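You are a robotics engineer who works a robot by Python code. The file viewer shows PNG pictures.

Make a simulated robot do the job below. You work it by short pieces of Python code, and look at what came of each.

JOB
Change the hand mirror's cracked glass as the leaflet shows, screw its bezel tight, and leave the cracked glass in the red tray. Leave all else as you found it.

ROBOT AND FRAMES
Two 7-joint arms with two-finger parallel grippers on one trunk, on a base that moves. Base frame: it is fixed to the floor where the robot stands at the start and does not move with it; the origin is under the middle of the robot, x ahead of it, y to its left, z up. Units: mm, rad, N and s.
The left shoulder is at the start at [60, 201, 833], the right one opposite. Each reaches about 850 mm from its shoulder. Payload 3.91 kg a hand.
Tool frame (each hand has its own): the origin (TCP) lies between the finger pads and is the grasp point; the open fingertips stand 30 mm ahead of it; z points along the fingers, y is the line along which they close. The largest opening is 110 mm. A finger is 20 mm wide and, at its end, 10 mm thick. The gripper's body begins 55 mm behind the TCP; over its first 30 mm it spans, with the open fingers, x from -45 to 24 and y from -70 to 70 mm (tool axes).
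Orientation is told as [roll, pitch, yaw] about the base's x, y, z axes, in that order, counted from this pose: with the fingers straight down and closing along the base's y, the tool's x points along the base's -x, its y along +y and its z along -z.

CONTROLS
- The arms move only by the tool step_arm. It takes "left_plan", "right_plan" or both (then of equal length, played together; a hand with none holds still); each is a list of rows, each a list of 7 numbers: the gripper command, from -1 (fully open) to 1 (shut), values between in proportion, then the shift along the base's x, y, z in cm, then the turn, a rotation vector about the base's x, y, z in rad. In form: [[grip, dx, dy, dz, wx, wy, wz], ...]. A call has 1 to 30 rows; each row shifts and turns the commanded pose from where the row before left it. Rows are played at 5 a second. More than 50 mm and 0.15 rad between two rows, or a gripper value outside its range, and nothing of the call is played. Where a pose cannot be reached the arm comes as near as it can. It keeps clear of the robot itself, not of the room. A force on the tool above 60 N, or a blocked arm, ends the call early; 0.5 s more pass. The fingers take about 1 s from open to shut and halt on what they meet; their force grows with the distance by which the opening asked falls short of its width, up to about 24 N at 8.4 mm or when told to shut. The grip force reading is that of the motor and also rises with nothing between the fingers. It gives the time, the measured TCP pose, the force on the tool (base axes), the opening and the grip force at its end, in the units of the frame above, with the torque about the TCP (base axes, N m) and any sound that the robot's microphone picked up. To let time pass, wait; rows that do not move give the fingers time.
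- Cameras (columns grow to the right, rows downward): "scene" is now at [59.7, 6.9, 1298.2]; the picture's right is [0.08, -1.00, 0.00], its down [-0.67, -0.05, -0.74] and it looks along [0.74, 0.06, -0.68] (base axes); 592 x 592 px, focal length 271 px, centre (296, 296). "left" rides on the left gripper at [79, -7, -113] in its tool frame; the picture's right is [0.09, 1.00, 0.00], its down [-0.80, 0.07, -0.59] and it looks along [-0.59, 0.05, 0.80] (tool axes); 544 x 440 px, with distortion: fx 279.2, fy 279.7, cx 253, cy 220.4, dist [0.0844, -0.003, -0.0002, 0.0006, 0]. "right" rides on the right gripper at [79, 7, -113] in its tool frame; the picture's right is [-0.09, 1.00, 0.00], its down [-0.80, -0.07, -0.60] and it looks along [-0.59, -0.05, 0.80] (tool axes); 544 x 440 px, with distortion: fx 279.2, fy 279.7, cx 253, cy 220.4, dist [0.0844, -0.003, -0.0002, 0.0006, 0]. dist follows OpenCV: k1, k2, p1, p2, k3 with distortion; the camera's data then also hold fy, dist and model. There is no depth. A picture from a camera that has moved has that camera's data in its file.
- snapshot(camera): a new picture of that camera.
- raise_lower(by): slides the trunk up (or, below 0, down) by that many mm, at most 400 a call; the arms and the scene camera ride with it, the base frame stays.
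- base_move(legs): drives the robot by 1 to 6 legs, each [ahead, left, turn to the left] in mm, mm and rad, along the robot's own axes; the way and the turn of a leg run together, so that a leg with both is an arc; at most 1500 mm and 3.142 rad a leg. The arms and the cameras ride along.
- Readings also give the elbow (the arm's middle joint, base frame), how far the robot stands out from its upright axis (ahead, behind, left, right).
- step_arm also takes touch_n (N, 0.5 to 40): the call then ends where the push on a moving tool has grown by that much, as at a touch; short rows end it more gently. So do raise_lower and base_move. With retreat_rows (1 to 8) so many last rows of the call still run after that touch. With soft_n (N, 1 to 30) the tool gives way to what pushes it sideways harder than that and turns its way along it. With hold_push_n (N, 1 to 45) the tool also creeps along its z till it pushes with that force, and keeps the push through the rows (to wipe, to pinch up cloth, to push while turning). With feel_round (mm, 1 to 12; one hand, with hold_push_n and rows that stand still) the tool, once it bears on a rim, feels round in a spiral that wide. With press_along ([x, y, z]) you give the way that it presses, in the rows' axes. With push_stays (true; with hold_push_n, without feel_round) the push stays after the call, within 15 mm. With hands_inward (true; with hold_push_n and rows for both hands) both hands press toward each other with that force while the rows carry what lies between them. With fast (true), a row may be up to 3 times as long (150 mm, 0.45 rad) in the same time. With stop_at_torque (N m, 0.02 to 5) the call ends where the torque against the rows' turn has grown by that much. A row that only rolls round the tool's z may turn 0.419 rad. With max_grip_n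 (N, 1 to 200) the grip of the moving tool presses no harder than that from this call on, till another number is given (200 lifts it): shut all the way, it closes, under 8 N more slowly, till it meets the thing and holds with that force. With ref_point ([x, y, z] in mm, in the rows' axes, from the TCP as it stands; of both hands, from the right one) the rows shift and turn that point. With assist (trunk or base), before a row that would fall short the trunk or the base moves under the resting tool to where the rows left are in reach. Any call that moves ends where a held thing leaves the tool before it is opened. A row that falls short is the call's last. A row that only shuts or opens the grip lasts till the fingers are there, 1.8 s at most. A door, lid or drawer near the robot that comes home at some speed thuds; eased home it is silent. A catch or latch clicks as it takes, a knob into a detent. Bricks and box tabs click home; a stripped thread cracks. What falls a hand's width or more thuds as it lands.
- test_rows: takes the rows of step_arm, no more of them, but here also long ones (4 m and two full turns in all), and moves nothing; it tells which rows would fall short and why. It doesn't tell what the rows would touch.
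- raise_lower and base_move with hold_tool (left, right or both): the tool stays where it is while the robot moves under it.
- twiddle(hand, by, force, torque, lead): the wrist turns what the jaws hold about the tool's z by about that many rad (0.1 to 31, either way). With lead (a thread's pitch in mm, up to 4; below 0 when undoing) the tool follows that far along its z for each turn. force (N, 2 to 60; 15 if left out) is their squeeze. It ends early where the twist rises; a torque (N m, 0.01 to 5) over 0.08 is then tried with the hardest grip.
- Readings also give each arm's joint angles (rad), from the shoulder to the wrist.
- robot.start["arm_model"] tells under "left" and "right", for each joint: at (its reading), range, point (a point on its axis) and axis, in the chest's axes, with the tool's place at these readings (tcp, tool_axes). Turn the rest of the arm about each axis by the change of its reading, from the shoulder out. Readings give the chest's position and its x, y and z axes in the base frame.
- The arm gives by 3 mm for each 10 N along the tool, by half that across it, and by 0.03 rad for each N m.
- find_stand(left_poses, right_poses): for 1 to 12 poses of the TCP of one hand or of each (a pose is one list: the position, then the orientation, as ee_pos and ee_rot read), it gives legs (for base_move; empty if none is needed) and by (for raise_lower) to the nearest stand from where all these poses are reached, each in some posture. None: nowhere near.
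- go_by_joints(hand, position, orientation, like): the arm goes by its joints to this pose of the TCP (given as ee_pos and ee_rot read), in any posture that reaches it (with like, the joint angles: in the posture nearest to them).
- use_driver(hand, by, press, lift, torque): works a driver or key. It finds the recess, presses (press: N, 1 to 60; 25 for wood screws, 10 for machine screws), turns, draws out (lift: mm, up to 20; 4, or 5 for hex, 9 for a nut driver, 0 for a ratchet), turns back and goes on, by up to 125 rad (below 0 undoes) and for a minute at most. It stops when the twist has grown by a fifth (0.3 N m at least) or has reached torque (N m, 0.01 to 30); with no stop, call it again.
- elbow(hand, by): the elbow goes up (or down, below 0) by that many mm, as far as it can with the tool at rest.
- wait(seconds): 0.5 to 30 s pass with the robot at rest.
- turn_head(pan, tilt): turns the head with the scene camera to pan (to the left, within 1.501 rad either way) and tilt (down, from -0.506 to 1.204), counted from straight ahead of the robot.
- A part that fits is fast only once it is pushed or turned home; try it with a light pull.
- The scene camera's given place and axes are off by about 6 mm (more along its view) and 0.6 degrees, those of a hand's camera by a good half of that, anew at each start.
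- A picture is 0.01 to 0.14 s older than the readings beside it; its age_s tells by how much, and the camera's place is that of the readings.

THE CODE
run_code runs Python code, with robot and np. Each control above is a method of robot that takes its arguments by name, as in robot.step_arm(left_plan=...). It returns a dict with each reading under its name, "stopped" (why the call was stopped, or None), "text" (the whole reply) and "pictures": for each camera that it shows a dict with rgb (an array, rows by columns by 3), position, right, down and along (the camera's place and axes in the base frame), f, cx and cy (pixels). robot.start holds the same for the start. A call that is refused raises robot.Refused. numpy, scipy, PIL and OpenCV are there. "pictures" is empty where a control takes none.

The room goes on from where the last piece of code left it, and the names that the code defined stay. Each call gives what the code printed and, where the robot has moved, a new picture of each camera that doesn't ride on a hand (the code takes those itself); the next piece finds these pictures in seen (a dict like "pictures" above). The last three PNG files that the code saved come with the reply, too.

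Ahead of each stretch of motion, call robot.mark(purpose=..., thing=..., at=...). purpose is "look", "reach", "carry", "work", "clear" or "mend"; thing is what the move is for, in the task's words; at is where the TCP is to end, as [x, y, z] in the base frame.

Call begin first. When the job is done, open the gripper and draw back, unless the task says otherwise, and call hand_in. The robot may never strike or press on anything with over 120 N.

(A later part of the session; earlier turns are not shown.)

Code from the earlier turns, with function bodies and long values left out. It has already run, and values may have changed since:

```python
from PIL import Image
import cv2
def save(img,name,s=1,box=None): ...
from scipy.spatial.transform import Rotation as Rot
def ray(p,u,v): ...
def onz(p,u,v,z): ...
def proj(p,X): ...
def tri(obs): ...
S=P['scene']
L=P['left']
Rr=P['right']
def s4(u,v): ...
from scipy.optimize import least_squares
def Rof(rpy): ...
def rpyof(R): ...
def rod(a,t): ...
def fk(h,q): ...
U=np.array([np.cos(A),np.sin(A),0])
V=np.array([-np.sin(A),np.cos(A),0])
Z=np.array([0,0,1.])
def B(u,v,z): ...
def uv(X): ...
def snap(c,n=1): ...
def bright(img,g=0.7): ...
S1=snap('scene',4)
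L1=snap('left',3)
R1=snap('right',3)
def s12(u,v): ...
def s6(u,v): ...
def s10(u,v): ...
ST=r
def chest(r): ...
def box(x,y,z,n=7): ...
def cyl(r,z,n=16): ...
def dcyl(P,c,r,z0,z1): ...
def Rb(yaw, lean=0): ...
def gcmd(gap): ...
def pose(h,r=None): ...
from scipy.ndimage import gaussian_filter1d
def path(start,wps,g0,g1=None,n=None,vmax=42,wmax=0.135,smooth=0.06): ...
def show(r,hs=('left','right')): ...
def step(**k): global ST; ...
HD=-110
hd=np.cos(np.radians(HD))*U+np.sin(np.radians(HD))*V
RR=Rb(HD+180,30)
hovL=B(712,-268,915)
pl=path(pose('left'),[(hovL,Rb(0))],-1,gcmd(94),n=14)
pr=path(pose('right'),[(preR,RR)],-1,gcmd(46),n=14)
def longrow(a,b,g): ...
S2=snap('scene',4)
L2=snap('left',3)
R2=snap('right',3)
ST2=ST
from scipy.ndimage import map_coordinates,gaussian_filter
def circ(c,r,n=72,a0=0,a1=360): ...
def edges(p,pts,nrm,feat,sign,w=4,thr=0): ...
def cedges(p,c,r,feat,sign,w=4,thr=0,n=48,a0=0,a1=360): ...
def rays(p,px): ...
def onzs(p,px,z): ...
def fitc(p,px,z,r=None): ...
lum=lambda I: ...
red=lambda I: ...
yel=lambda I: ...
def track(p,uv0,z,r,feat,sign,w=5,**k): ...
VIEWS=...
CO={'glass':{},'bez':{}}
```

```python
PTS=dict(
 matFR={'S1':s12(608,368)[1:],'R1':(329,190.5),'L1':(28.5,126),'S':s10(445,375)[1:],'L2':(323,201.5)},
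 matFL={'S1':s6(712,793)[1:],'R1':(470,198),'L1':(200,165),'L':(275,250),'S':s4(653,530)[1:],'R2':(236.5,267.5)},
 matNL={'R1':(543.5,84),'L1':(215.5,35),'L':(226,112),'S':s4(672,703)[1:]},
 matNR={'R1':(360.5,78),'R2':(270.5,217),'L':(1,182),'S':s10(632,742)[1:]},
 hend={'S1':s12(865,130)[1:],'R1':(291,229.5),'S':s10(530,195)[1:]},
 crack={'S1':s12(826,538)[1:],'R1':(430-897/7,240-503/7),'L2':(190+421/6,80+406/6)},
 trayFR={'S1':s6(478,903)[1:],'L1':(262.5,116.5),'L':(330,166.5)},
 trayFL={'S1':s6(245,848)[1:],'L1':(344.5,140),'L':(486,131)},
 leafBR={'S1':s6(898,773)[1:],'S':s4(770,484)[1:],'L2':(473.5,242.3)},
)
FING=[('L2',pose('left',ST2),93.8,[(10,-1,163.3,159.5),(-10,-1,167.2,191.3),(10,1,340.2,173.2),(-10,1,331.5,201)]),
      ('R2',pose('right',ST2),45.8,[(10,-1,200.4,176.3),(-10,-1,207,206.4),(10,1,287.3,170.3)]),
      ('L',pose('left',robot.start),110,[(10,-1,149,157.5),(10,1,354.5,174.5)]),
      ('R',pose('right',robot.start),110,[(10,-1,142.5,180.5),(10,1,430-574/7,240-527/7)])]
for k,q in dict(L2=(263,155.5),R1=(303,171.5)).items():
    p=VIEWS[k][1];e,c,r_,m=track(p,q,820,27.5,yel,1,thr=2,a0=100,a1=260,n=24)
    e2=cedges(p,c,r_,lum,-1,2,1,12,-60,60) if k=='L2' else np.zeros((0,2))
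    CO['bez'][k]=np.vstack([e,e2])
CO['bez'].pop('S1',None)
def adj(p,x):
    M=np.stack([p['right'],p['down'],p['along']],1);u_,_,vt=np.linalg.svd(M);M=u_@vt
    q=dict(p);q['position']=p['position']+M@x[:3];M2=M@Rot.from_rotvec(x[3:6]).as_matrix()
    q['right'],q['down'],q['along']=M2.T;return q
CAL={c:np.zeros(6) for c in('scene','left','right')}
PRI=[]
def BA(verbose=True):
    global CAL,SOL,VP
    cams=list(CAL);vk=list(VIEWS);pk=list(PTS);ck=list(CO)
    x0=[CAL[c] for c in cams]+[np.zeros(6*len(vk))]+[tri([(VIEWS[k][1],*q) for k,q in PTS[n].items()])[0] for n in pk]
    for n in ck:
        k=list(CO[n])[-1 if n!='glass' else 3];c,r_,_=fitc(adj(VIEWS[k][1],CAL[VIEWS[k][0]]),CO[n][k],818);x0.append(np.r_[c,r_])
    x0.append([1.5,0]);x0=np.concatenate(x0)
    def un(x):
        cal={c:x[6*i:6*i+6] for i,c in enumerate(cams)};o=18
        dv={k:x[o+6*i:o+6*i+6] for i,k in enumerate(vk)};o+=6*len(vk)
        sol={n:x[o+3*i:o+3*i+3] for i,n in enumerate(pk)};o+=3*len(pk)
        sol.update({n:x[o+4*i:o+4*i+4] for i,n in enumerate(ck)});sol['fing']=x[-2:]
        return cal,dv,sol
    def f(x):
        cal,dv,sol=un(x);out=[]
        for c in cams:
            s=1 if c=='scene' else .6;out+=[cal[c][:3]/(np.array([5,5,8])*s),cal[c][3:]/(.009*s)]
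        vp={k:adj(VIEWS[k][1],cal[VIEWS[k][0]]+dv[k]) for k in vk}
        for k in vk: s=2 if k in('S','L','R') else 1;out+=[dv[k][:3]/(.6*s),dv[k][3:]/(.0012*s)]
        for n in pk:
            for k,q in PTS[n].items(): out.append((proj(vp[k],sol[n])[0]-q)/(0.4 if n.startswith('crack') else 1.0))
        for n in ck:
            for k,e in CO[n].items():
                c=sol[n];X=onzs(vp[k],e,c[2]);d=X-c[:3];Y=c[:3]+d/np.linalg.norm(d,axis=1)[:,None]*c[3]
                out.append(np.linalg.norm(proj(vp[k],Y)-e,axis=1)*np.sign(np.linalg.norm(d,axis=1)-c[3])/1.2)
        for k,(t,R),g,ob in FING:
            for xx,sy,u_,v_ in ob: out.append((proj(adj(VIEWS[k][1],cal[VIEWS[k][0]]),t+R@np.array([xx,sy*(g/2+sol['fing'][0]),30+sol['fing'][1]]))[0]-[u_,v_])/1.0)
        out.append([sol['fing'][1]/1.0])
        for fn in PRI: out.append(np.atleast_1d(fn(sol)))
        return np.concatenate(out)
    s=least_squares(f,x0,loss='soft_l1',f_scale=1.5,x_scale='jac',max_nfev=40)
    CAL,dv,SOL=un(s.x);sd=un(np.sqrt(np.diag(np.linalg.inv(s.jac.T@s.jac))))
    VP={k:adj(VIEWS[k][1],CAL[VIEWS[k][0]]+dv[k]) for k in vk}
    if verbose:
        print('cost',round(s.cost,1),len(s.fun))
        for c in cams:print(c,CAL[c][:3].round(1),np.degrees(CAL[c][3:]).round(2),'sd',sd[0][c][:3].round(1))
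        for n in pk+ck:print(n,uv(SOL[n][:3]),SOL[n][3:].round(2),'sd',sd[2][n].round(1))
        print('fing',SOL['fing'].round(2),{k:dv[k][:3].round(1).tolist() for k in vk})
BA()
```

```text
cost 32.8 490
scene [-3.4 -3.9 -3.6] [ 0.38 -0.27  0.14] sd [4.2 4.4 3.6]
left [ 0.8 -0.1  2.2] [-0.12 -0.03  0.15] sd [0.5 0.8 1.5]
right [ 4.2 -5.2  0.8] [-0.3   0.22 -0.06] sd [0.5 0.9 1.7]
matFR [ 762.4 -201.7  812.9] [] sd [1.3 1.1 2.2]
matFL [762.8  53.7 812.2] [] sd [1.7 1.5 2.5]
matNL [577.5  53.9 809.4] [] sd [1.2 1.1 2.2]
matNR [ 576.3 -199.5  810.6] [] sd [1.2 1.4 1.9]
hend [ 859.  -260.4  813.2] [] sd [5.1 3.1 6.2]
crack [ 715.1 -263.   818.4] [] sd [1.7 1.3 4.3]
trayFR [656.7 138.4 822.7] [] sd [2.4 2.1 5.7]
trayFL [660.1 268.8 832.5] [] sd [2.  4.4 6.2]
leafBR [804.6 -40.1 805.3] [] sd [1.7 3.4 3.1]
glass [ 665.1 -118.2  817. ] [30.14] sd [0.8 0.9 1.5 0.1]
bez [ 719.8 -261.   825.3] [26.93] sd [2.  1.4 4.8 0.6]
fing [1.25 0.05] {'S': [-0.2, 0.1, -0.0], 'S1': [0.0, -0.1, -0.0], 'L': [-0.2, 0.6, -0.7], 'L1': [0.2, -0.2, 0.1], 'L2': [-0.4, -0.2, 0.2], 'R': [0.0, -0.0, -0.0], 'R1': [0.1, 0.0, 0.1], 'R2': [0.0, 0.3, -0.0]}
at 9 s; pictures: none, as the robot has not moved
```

```python
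tgt=B(720,-261,862)
robot.mark(purpose='reach',thing='bezel of the hand mirror',at=tgt.round(0).tolist())
step(left_plan=path(pose('left'),[(tgt,Rb(0))],gcmd(94),gcmd(90),n=4))
L3=snap('left',3);ST3=ST
save(bright(L3['rgb'],.8),'a.png',5,(150,100,370,280));save(bright(L3['rgb'],.8),'b.png',2)
```

```text
t 10.2 stopped None
  left uvz [ 719.9 -261.2  861.5] rot [-0.004, 0.0, 0.399] F [0.8, -0.7, 0.3] T [0.02, 0.0, 0.02] gap 91.0 0.1 q [-0.527, 1.194, 0.005, 0.925, -0.321, 1.218, 0.531]
  | left joints allow a turn about the tool's z of: [3.84, -2.793]
at 10 s; pictures: scene, a.png, b.png
```

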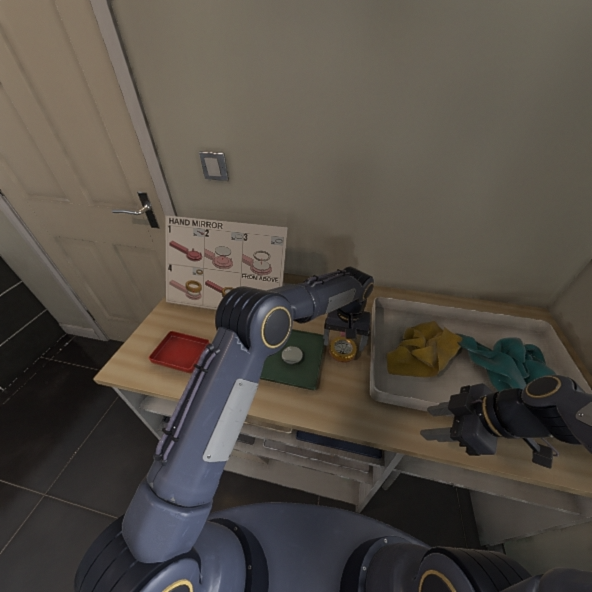

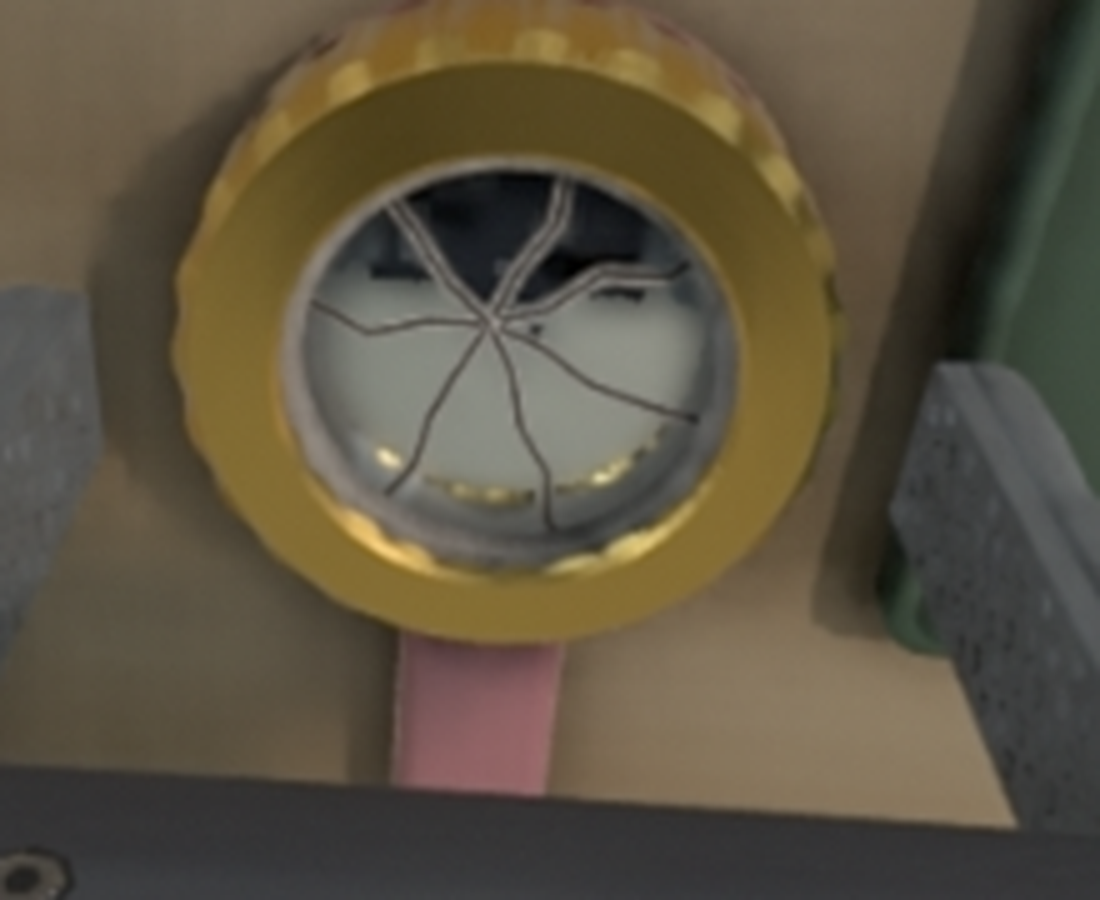

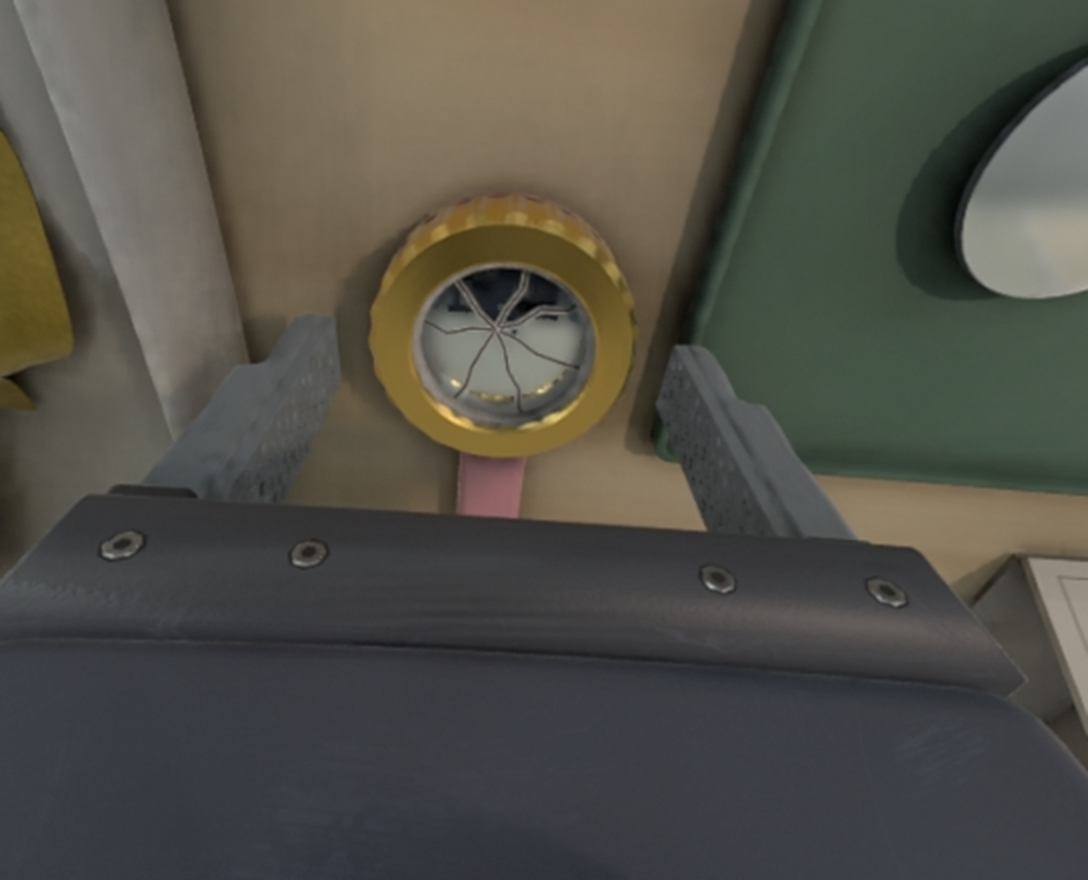

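```python
def cal(p,c): return adj(p,CAL[c])
VIEWS['L3']=('left',L3);p=cal(L3,'left')
def bezedges(p,q,z=826):
    e,c,r_,m=track(p,q,z,26.8,yel,1,thr=2,a0=90,a1=270,n=24)
    e2=cedges(p,c,r_,lum,-1,2,1,12,-70,70)
    return np.vstack([e,e2])
CO['bez']['L3']=bezedges(p,(252,175))
CO['glass']['L3']=cedges(p,SOL['glass'][:3],30.1,red,-1,4,3)
c3=lambda u,v:(150+u/5,100+v/5);c2=lambda u,v:(190+u/6,80+v/6)
PTS['crack']['L3']=c3(494,323)
PTS['crack2']={'L2':c2(616,499),'L3':c3(697,420)}
PTS['crack3']={'L2':c2(320,577),'L3':c3(388,494)}
PTS['crack4']={'L2':c2(604,351),'L3':c3(690,265)}
PTS['crack5']={'L2':c2(304,418),'L3':c3(367,332)}
PTS['matFR']['L3']=c3(888,640)
FING.append(('L3',pose('left',ST3),91.0,[(10,-1,*c3(84,291)),(-10,-1,*c3(104,445)),(10,1,*c3(937,363)),(-10,1,*c3(890,510))]))
BA()
def overlay(p,curves,name,s,box,g=.75):
    im=Image.fromarray(bright(p['rgb'],g).astype(np.uint8)).crop(box);im=np.array(im.resize((im.width*s,im.height*s),Image.LANCZOS))
    cols=[(255,0,0),(0,255,0),(0,128,255),(255,255,0),(255,0,255),(0,255,255)]
    for i,c in enumerate(curves):
        for q in (proj(p,c)-box[:2])*s: cv2.circle(im,(int(q[0]),int(q[1])),1,cols[i%6],-1)
    Image.fromarray(im).save(name)
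c=SOL['bez'][:3]
cur=[circ(c,SOL['bez'][3]),circ(c,37.5),circ(c-20*Z,38.5),circ(c-26*Z,38.5)]
overlay(VP['L3'],cur,'a.png',7,(175,85,330,240));overlay(VP['R1'],cur,'b.png',14,(270,135,340,205))
```

```text
cost 52.4 562
scene [-2.9 -4.1 -5. ] [ 0.39 -0.27  0.12] sd [4.1 4.4 3.7]
left [ 2.  -0.   0.9] [-0.21 -0.14  0.06] sd [0.6 0.8 1.4]
right [ 4.4 -5.2  0.6] [-0.31  0.16 -0.04] sd [0.5 0.9 1.6]
matFR [ 762.7 -202.6  813. ] [] sd [1.2 1.1 2. ]
matFL [763.6  53.7 811.9] [] sd [1.7 1.5 2.4]
matNL [577.7  53.9 808.7] [] sd [1.1 1.1 2.2]
matNR [ 576.2 -200.4  811.2] [] sd [1.1 1.4 1.8]
hend [ 859.1 -261.1  813.6] [] sd [5.1 3.1 6.2]
crack [ 715.6 -263.6  818.4] [] sd [1.5 1.1 3.6]
trayFR [656.9 138.8 822.6] [] sd [2.4 2.1 5.8]
trayFL [660.1 269.4 832.5] [] sd [2.  4.4 6.2]
leafBR [805.2 -40.5 805.4] [] sd [1.7 3.4 3.1]
crack2 [ 725.2 -237.3  820.5] [] sd [2.4 2.3 5.9]
crack3 [ 740.9 -275.3  818.4] [] sd [2.6 1.2 4.7]
crack4 [ 707.7 -240.9  815.2] [] sd [2.6 2.7 8.5]
crack5 [ 718.7 -278.7  817.4] [] sd [2.4 1.1 5.3]
glass [ 665.2 -118.8  817.3] [30.17] sd [0.8 0.8 1.5 0.1]
bez [ 721.2 -261.4  822.6] [27.16] sd [1.6 1.2 3.6 0.5]
fing [1.26 0.1 ] {'S': [-0.2, 0.1, -0.0], 'S1': [0.0, -0.1, -0.0], 'L': [-0.5, 0.5, -0.5], 'L1': [0.3, -0.3, 0.1], 'L2': [-1.8, -0.1, 0.7], 'R': [-0.0, -0.0, -0.0], 'R1': [-0.1, 0.1, -0.0], 'R2': [0.0, 0.3, -0.0], 'L3': [0.9, -0.1, -0.3]}
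at 10 s; pictures: a.png, b.png
```

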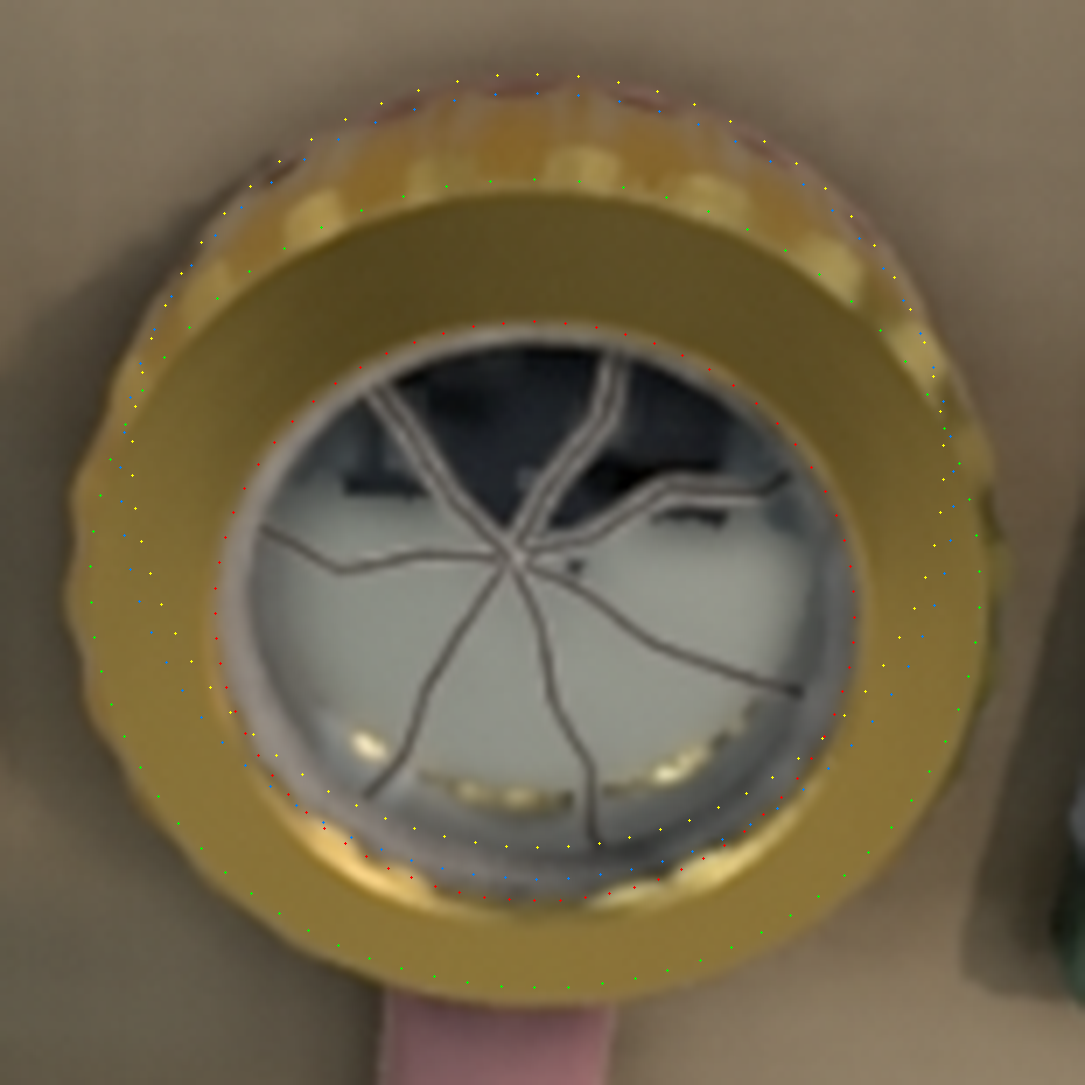

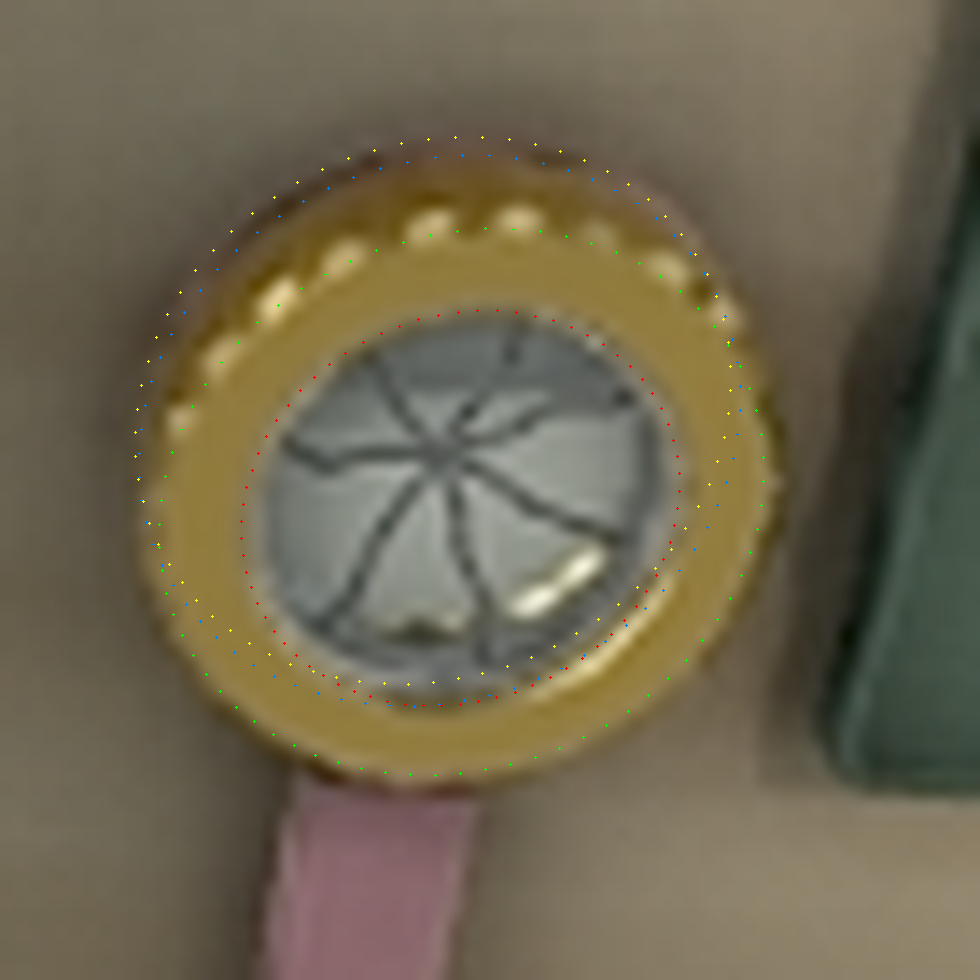

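```python
print('edge',[uv(onz(VP['R2'],u/2,v/2,800)) for u,v in [(525,0),(640,305),(728,530)]],[uv(onz(VP['L'],u/2,v/2,800)) for u,v in [(2,86),(220,2)]])
print('bin',[uv(tri(o)[0]) for o in ([(VP['S1'],374,299),(VP['R1'],497/2,532/2),(VP['S'],309,217)],[(VP['S1'],371,390),(VP['R1'],520/2,162/2),(VP['S'],350,272)])],[uv(onz(VP['R2'],u/2,v/2,800)) for u,v in [(90,0),(300,215),(410,305)]])
tgt=B(721.5,-261.3,841.5)
robot.mark(purpose='reach',thing='bezel of the hand mirror',at=tgt.round(0).tolist())
step(left_plan=path(pose('left'),[(tgt,Rb(0))],gcmd(87),n=3),touch_n=5)
if not ST['stopped']:
    step(left_plan=[[1,0,0,0,0,0,0]])
L4=snap('left',3);ST4=ST;HOME=pose('left')
save(bright(L4['rgb'],.8),'a.png',5,(140,90,370,280))
```

```text
edge [array([ 474.5, -470.9,  800. ]), array([ 473.7, -310. ,  800. ]), array([474.9, 271.2, 800. ])] [array([ 477.3, -106. ,  800. ]), array([477.5,  -4.4, 800. ])]
bin [array([ 927.7, -344. ,  852.2]), array([ 582.2, -342.3,  849. ])] [array([ 586.2, -521. ,  800. ]), array([ 590.2, -439.1,  800. ]), array([ 583.2, -367.9,  800. ])]
t 11.5 stopped None
  left uvz [ 721.1 -261.1  843.1] rot [-0.002, 0.001, 0.389] F [0.3, 0.9, -0.1] T [0.05, 0.02, -0.02] gap 87.1 0.1 q [-0.518, 1.227, 0.002, 0.923, -0.326, 1.19, 0.522]
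  | left joints allow a turn about the tool's z of: [3.84, -2.793]
t 12.5 stopped None
  left uvz [ 720.7 -261.1  843.2] rot [-0.002, 0.003, 0.389] F [1.2, 0.2, -0.2] T [-0.01, -0.03, -0.01] gap 77.4 24.2 q [-0.518, 1.225, 0.002, 0.923, -0.326, 1.19, 0.522]
  | left joints allow a turn about the tool's z of: [3.84, -2.793]
at 13 s; pictures: scene, a.png
```

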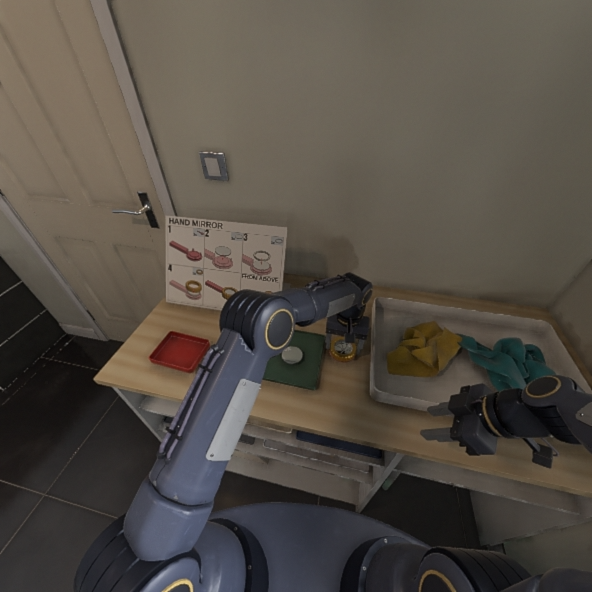

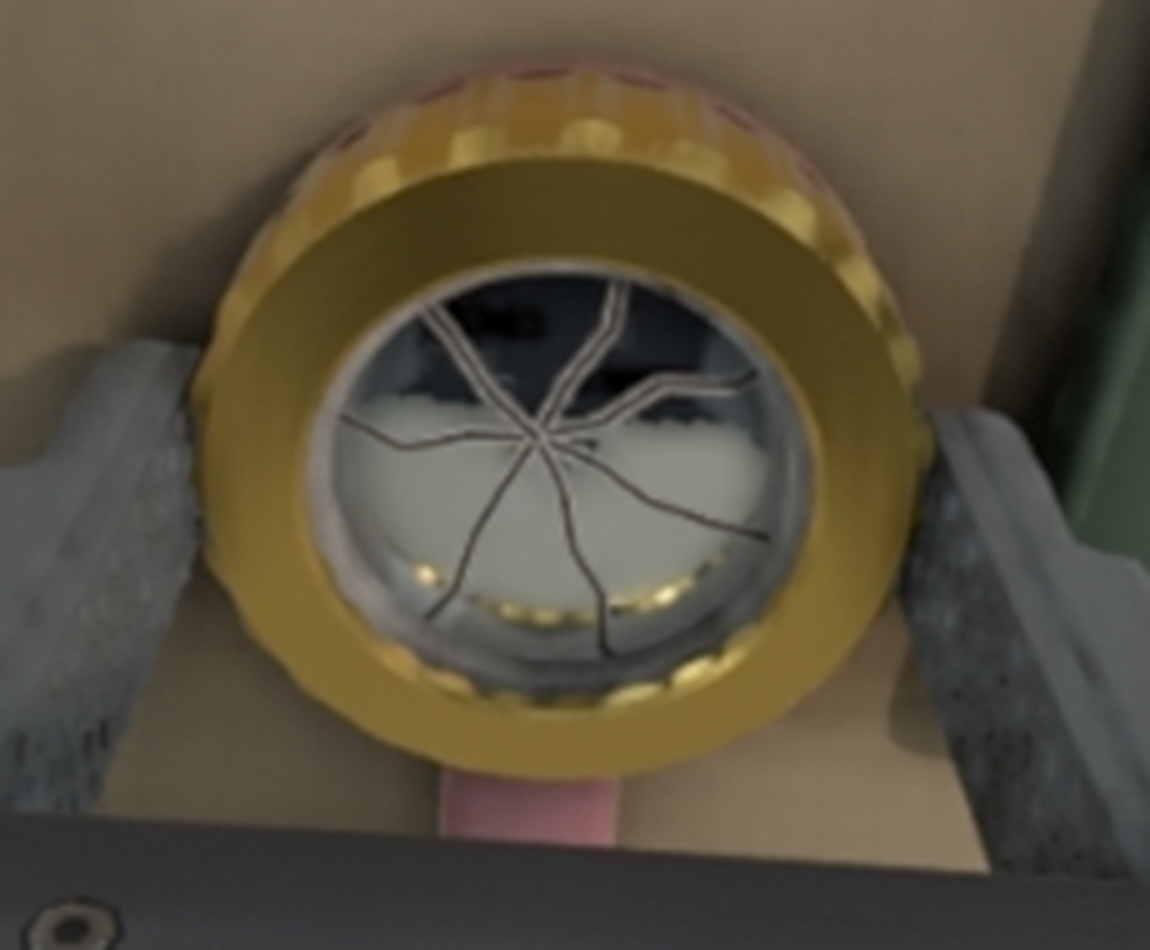

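```python
Wc=B(560,-272,0);z0=HOME[0][2]
robot.mark(purpose='carry',thing='hand mirror',at=(Wc+z0*Z).round(0).tolist())
step(left_plan=path(pose('left'),[(B(712,-262,z0+72),Rb(0))],1,n=4))
L5=snap('left',2);ST5=ST
save(bright(L5['rgb'],.8),'a.png',5,(140,90,370,280))
R5=snap('right',2);save(bright(R5['rgb'],.8),'b.png',2)
print(np.abs(L5['rgb']-L4['rgb'])[125:240,190:315].mean())
```

```text
t 13.7 stopped None
  left uvz [ 712.2 -263.2  916.4] rot [0.005, 0.0, 0.387] F [-0.4, 0.1, -1.3] T [-0.02, 0.04, -0.02] gap 77.4 24.2 q [-0.564, 1.119, 0.007, 0.904, -0.312, 1.325, 0.525]
  | left joints allow a turn about the tool's z of: [3.84, -2.793]
7.451230917874396
at 14 s; pictures: scene, a.png, b.png
```

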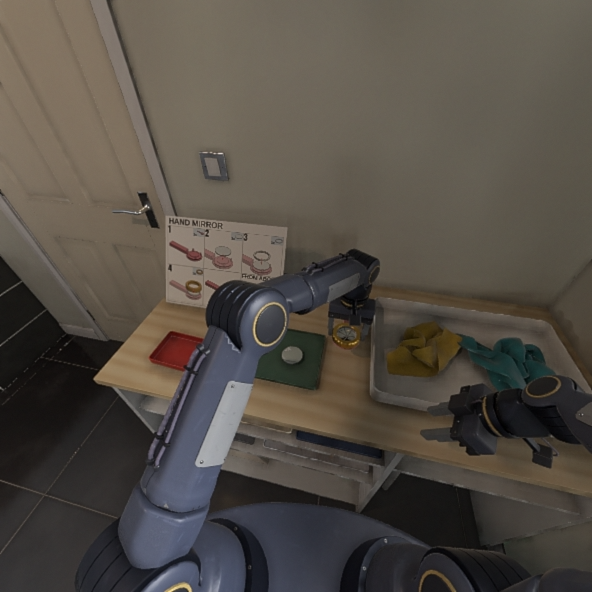

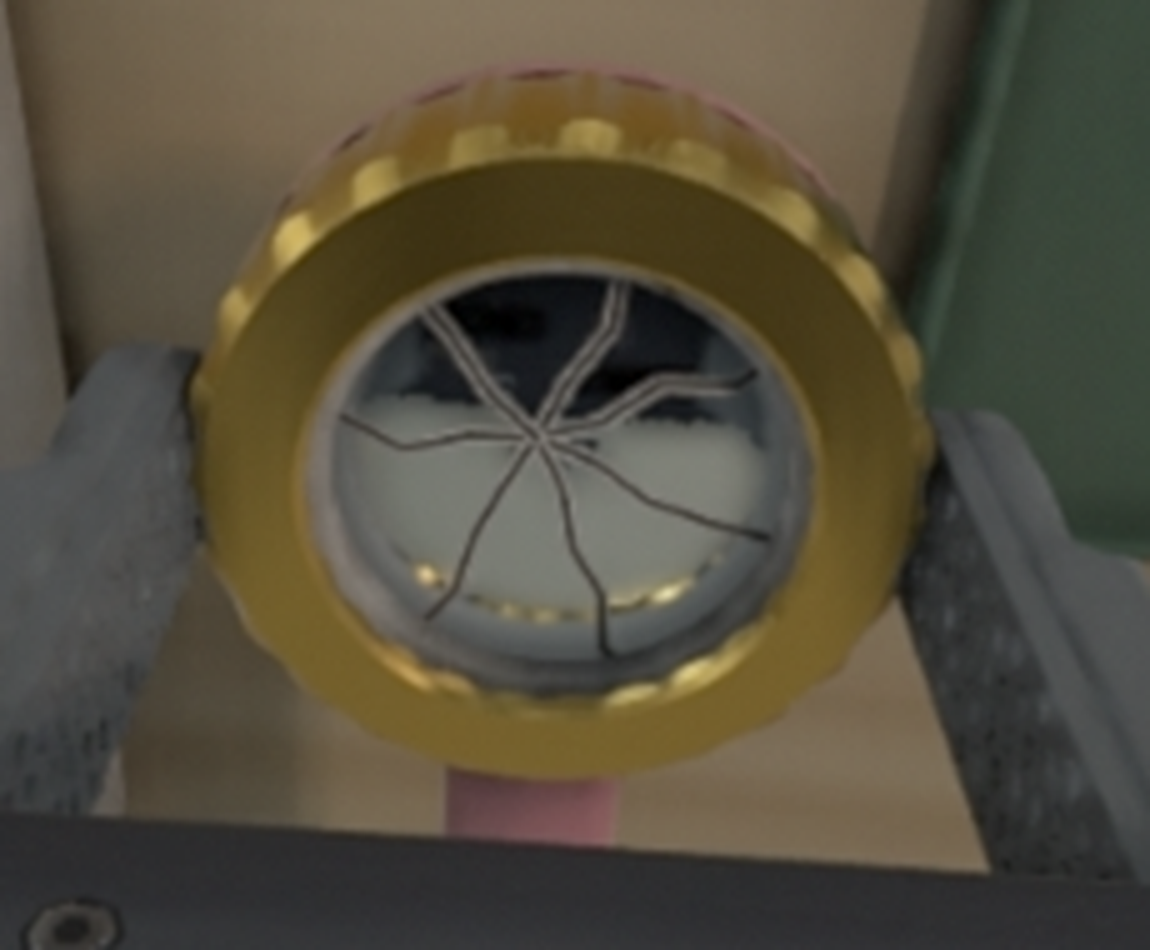

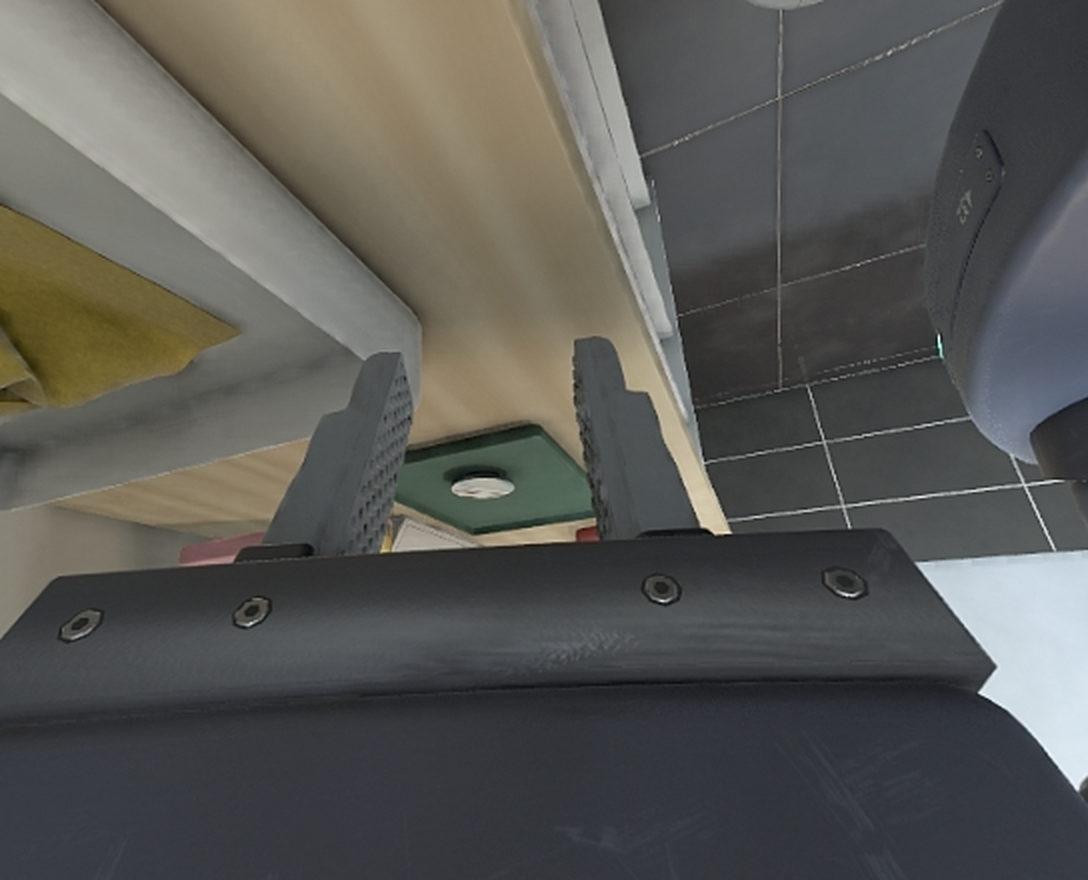

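```python
step(left_plan=path(pose('left'),[(B(630,-266,z0+80),Rb(-38)),(Wc+(z0+72)*Z,Rb(-98)),(Wc+(z0+10)*Z,Rb(HD))],1,smooth=0.04))
L6=snap('left',2);R6=snap('right',3);ST6=ST
step(left_plan=path(pose('left'),[(Wc+(z0-3)*Z,Rb(HD))],1,n=6),touch_n=2.5)
L7=snap('left',3);R7=snap('right',3);ST7=ST
save(bright(L7['rgb'],.8),'a.png',2);save(bright(R7['rgb'],.8),'b.png',6,(170,100,340,280))
```

```text
t 17.3 stopped None
  left uvz [ 561.7 -269.5  852. ] rot [-0.004, -0.004, -1.522] F [0.2, 0.6, -1.7] T [0.04, 0.01, 0.0] gap 77.4 23.8 q [-0.412, 0.934, 0.38, 1.641, -0.703, 0.983, -0.866]
  | left joints allow a turn about the tool's z of: [2.443, -5.061]
t 19.0 stopped stopped in row 6 (left hand): the force on the tool changed by as much as was asked; the commanded pose now lies on the row's line, as far along as the tool got
  left uvz [ 559.  -272.   842.5] rot [0.002, 0.002, -1.528] F [0.1, 0.5, -0.4] T [0.05, 0.01, -0.01] gap 77.4 23.9 q [-0.422, 0.948, 0.37, 1.649, -0.721, 0.96, -0.853]
  | left joints allow a turn about the tool's z of: [2.443, -5.061]
  | stopped in row 6 (left hand): the force on the tool changed by as much as was asked; the commanded pose now lies on the row's line, as far along as the tool got
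at 19 s; pictures: scene, a.png, b.png
```

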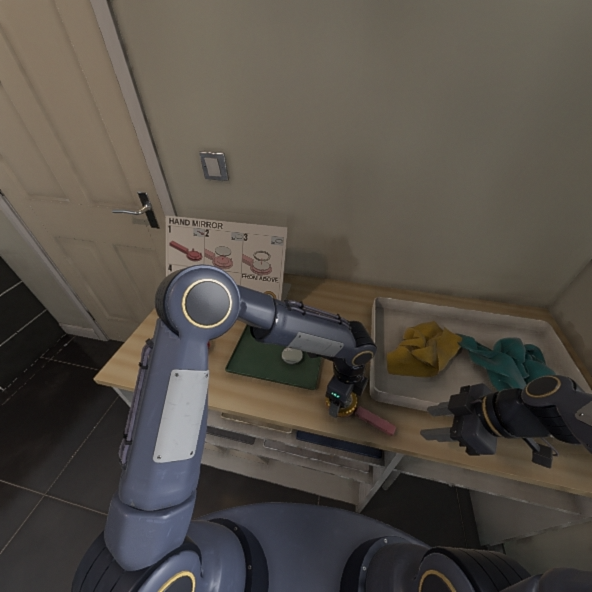

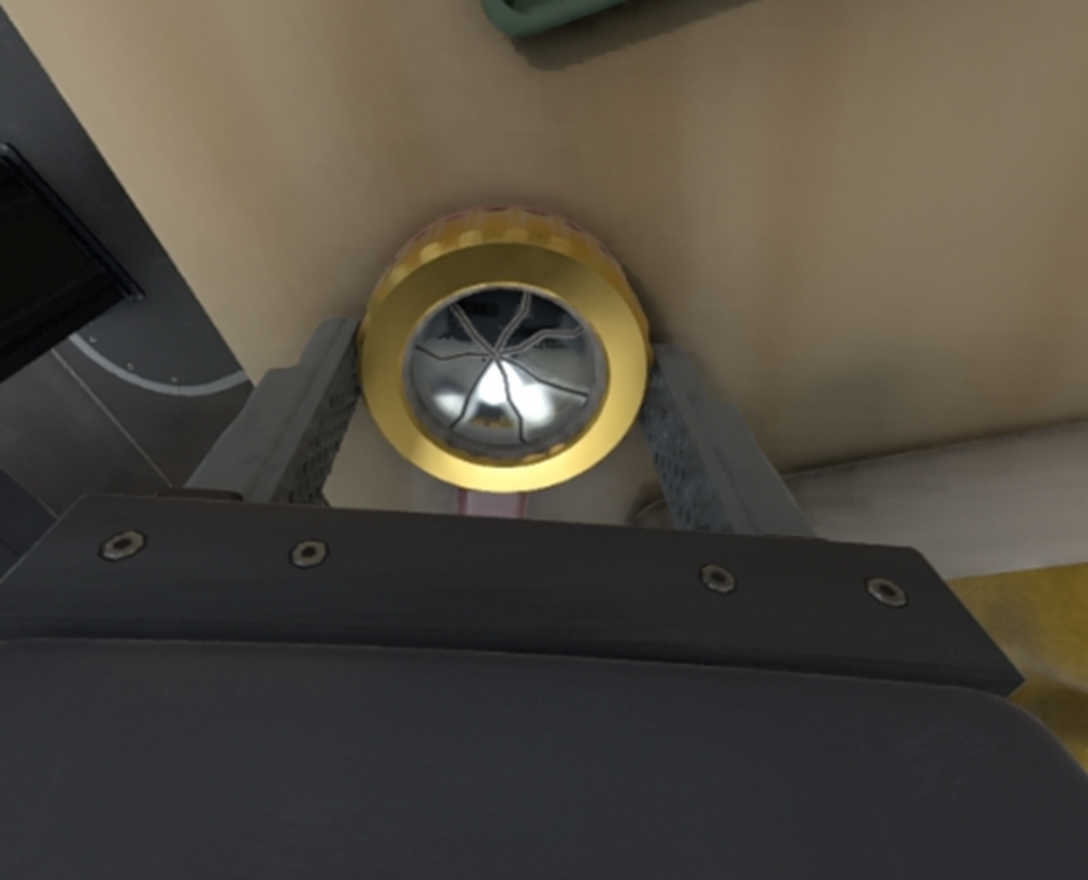

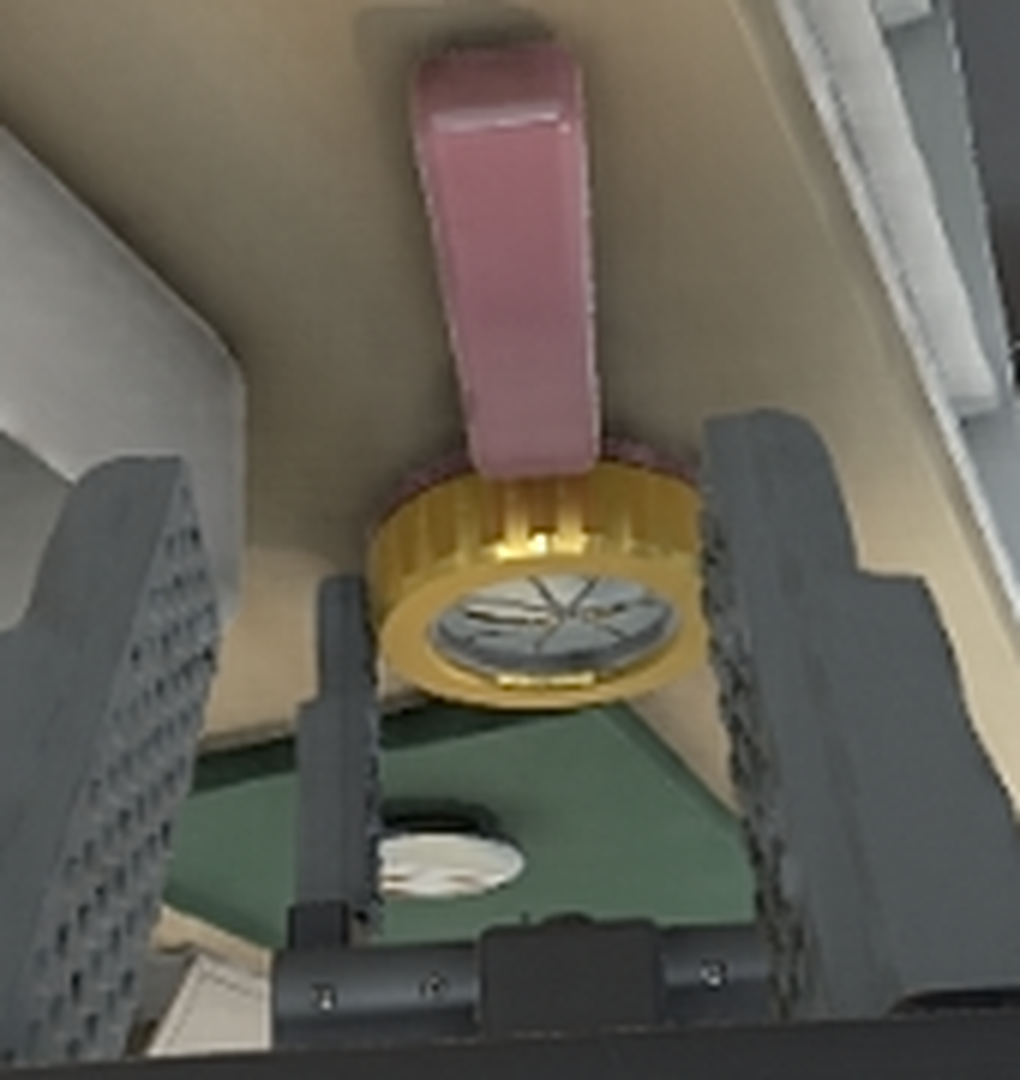

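```python
VIEWS['L4']=('left',L4);VIEWS['L7']=('left',L7);VIEWS['R7']=('right',R7)
c4=lambda u,v:(140+u/5,90+v/5);c7=lambda u,v:(170+u/6,100+v/6)
for n,q in dict(crack=(539,437),crack2=(768,539),crack3=(428,620),crack4=(757,372),crack5=(398,447)).items(): PTS[n]['L4']=c4(*q)
PTS['crackW']={'L7':c4(539,437),'R7':c7(566,612)}
PTS['matFR'].pop('L3',None)
def topedges(p,c,r=37.7):
    for ww in (3,2):
        d=p['position']-c;a=np.degrees(np.arctan2(d@V,d@U))
        e1=cedges(p,c,r,lum,1,ww,2,16,a-50,a+50);e2=cedges(p,c,r,yel,-1,ww,2,16,a+180-30,a+180+30)
        e=np.vstack([e1,e2]);c,r,m=fitc(p,e,c[2])
    return e,c,r,m
CO.pop('bez',None);CO['bezT']={};CO['bezW']={}
for k in ['R1','L2','L3','L4']:
    e,c,r_,m=topedges(cal(VIEWS[k][1],VIEWS[k][0]),B(722.3,-261.4,822.6)) if k!='R1' else (None,)*4
    if e is not None: CO['bezT'][k]=e;print(k,uv(c),r_,m)
t,R=pose('left',ST7)
e,c,r_,m=topedges(cal(L7,'left'),t+R@np.array([-1,0,20]));CO['bezW']['L7']=e;print(uv(c),r_,m)
p=cal(R7,'right');print(proj(p,c),proj(p,[t+R@np.array([-10,y,30]) for y in(40,50)]),c7(365,578),c7(320,578))
CO['bezW']={'R7':np.array([c7(*q) for q in [(381,630),(400,664),(450,695),(500,706),(560,708),(620,700),(670,684),(420,588),(470,568),(540,557),(620,558),(690,575)]]),'L7':e}
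FING.append(('R7',pose('left',ST7),77.4,[(-10,1,*c7(365,577))]))
FING.append(('L4',pose('left',ST4),77.4,[(10,-1,*c4(197,349)),(10,1,*c4(931,411))]))
PRI=[lambda s:(s['bezT'][2]-0.7-s['bezW'][2])/.5,lambda s:(s['bezT'][3]-s['bezW'][3])/.1,lambda s:(s['crack'][2]-.7-s['crackW'][2])/.5]
BA()
p=VP['R7']
for z in (812,815,818): print(z,[uv(onz(p,*c7(*q),z))[:2].tolist() for q in [(417,125),(583,115),(472,470),(600,465)]])
c=SOL['bezW'][:3]
print('in tool',R.T@(c-t))
overlay(p,[circ(c,SOL['bezW'][3]),circ(c-19*Z,39),circ(c-24*Z,38)],'a.png',10,(215,160,305,230))
```

```text
L2 [ 722.5 -259.2  822.6] 38.451072689465896 0.20114188158018464
L3 [ 723.4 -262.3  822.6] 38.52930619112292 0.1753968606703573
L4 [ 723.3 -260.5  822.6] 38.3060518286719 0.1039895154636632
[ 560.1 -275.8  822.5] 39.332646673314024 0.0812997763109422
[[260.38794864 202.04279642]] [[230.3063973  194.85549849]
 [222.5524394  195.44836873]] (230.83333333333334, 196.33333333333331) (223.33333333333334, 196.33333333333331)
cost 65.9 652
scene [-2.9 -4.2 -5.3] [ 0.4  -0.26  0.08] sd [4.1 4.4 3.6]
left [ 1.5 -0.1  0.9] [-0.2  -0.07  0.09] sd [0.5 0.8 1.3]
right [ 4.5 -5.   0.3] [-0.31  0.1  -0.07] sd [0.5 0.8 1.6]
matFR [ 762.9 -202.4  813.4] [] sd [1.2 1.  2.2]
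matFL [763.6  53.6 812. ] [] sd [1.6 1.5 2.3]
matNL [577.7  53.8 808.8] [] sd [1.  1.1 2.1]
matNR [ 576.3 -200.3  811.1] [] sd [1.1 1.3 1.8]
hend [ 859.2 -261.1  813.9] [] sd [5.1 3.1 6.1]
crack [ 715.4 -263.9  819.4] [] sd [0.7 0.6 1.3]
trayFR [656.9 138.6 822.6] [] sd [2.3 2.  5.7]
trayFL [660.  269.3 832.7] [] sd [1.9 4.4 6.2]
leafBR [805.3 -40.5 805.5] [] sd [1.6 3.3 3. ]
crack2 [ 724.1 -237.9  823. ] [] sd [1.5 1.4 3.4]
crack3 [ 739.5 -275.3  821.1] [] sd [1.8 0.8 3. ]
crack4 [ 706.4 -241.6  818.7] [] sd [1.5 1.5 4.6]
crack5 [ 717.2 -278.9  821. ] [] sd [1.6 0.7 3.4]
crackW [ 559.5 -266.   818.6] [] sd [0.6 0.9 1.2]
glass [ 665.3 -118.8  817.3] [30.19] sd [0.7 0.7 1.4 0.1]
bezT [ 720.8 -261.4  827.1] [37.35] sd [0.7 0.6 1.3 0.3]
bezW [ 560.2 -271.9  827.2] [37.41] sd [0.7 0.9 1.2 0.3]
fing [ 1.33 -0.17] {'S': [-0.2, 0.2, -0.0], 'S1': [0.0, -0.1, -0.0], 'L': [-0.5, 0.6, -0.4], 'L1': [0.2, -0.2, 0.1], 'L2': [-1.7, 0.1, 0.7], 'R': [0.0, 0.0, 0.0], 'R1': [0.1, 0.2, 0.0], 'R2': [0.1, 0.3, -0.0], 'L3': [1.0, 0.2, -0.3], 'L4': [-0.2, -0.0, -0.6], 'L7': [-0.4, -0.6, 0.8], 'R7': [-0.4, 0.1, -0.0]}
812 [[524.7, -405.0], [502.9, -396.0], [556.9, -318.8], [534.3, -308.6]]
815 [[523.2, -407.9], [501.8, -399.0], [554.9, -323.2], [532.7, -313.2]]
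818 [[521.8, -410.9], [500.8, -402.1], [552.9, -327.7], [531.1, -317.8]]
in tool [ 0.51658677  1.08317018 15.27916306]
at 19 s; pictures: a.png
```

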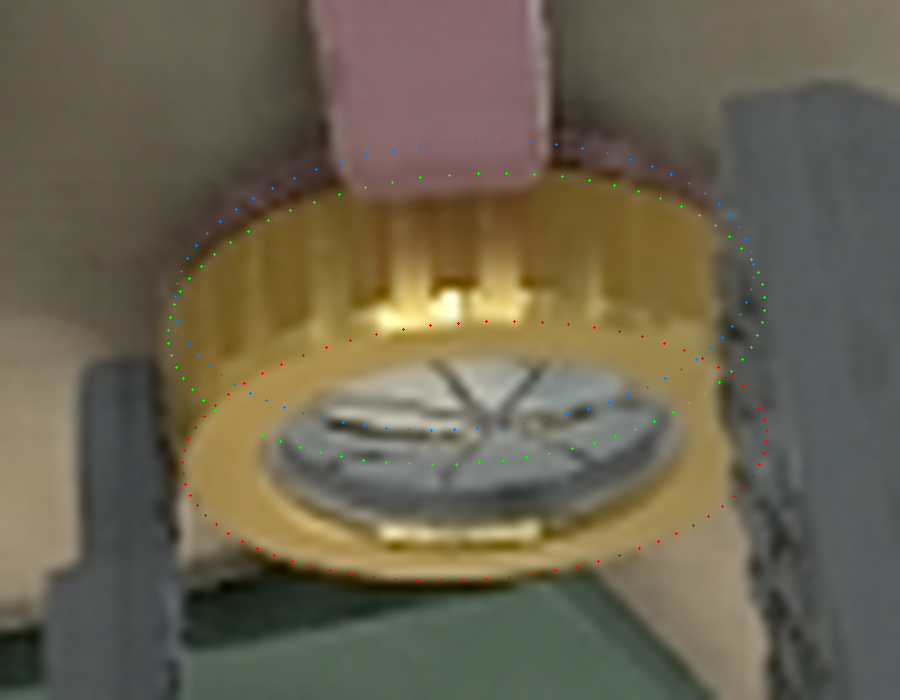

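```python
Wc=B(559.7,-272,0)
tipR=Wc+113*hd+809.5*Z;gripR=tipR-30*RR[:,2]
robot.mark(purpose='reach',thing="hand mirror's handle",at=gripR.round(0).tolist())
step(right_plan=path(pose('right'),[(gripR-14*RR[:,2],RR)],gcmd(46),gcmd(38),n=5))
step(right_plan=path(pose('right'),[(gripR,RR)],gcmd(38),n=3),touch_n=4)
R8=snap('right',3);ST8=ST
save(bright(R8['rgb'],.8),'b.png',6,(170,110,340,290))
p=cal(R8,'right');n_=np.cross(Z,hd)
overlay(p,[np.array([Wc+s*hd+w*n_+818*Z for s in range(54,144,4) for w in(-11,11)]),circ(SOL['bezW'][:3],37.4)],'b.png',6,(170,110,340,290))
```

```text
t 20.5 stopped None
  right uvz [ 512.6 -398.4  847.5] rot [0.004, -0.527, 1.611] F [-0.1, 0.9, 0.0] T [0.02, -0.04, 0.01] gap 37.6 0.2 q [0.019, 0.293, -0.316, 2.377, 0.785, 0.396, -2.149]
  | right joints allow a turn about the tool's z of: [5.585, -2.793]
t 21.5 stopped None
  right uvz [ 516.6 -392.4  836. ] rot [-0.001, -0.519, 1.62] F [0.3, 0.2, -0.1] T [-0.02, 0.02, -0.01] gap 37.6 0.0 q [0.051, 0.342, -0.265, 2.37, 0.848, 0.356, -2.21]
  | right joints allow a turn about the tool's z of: [5.585, -2.793]
at 22 s; pictures: scene, b.png
```

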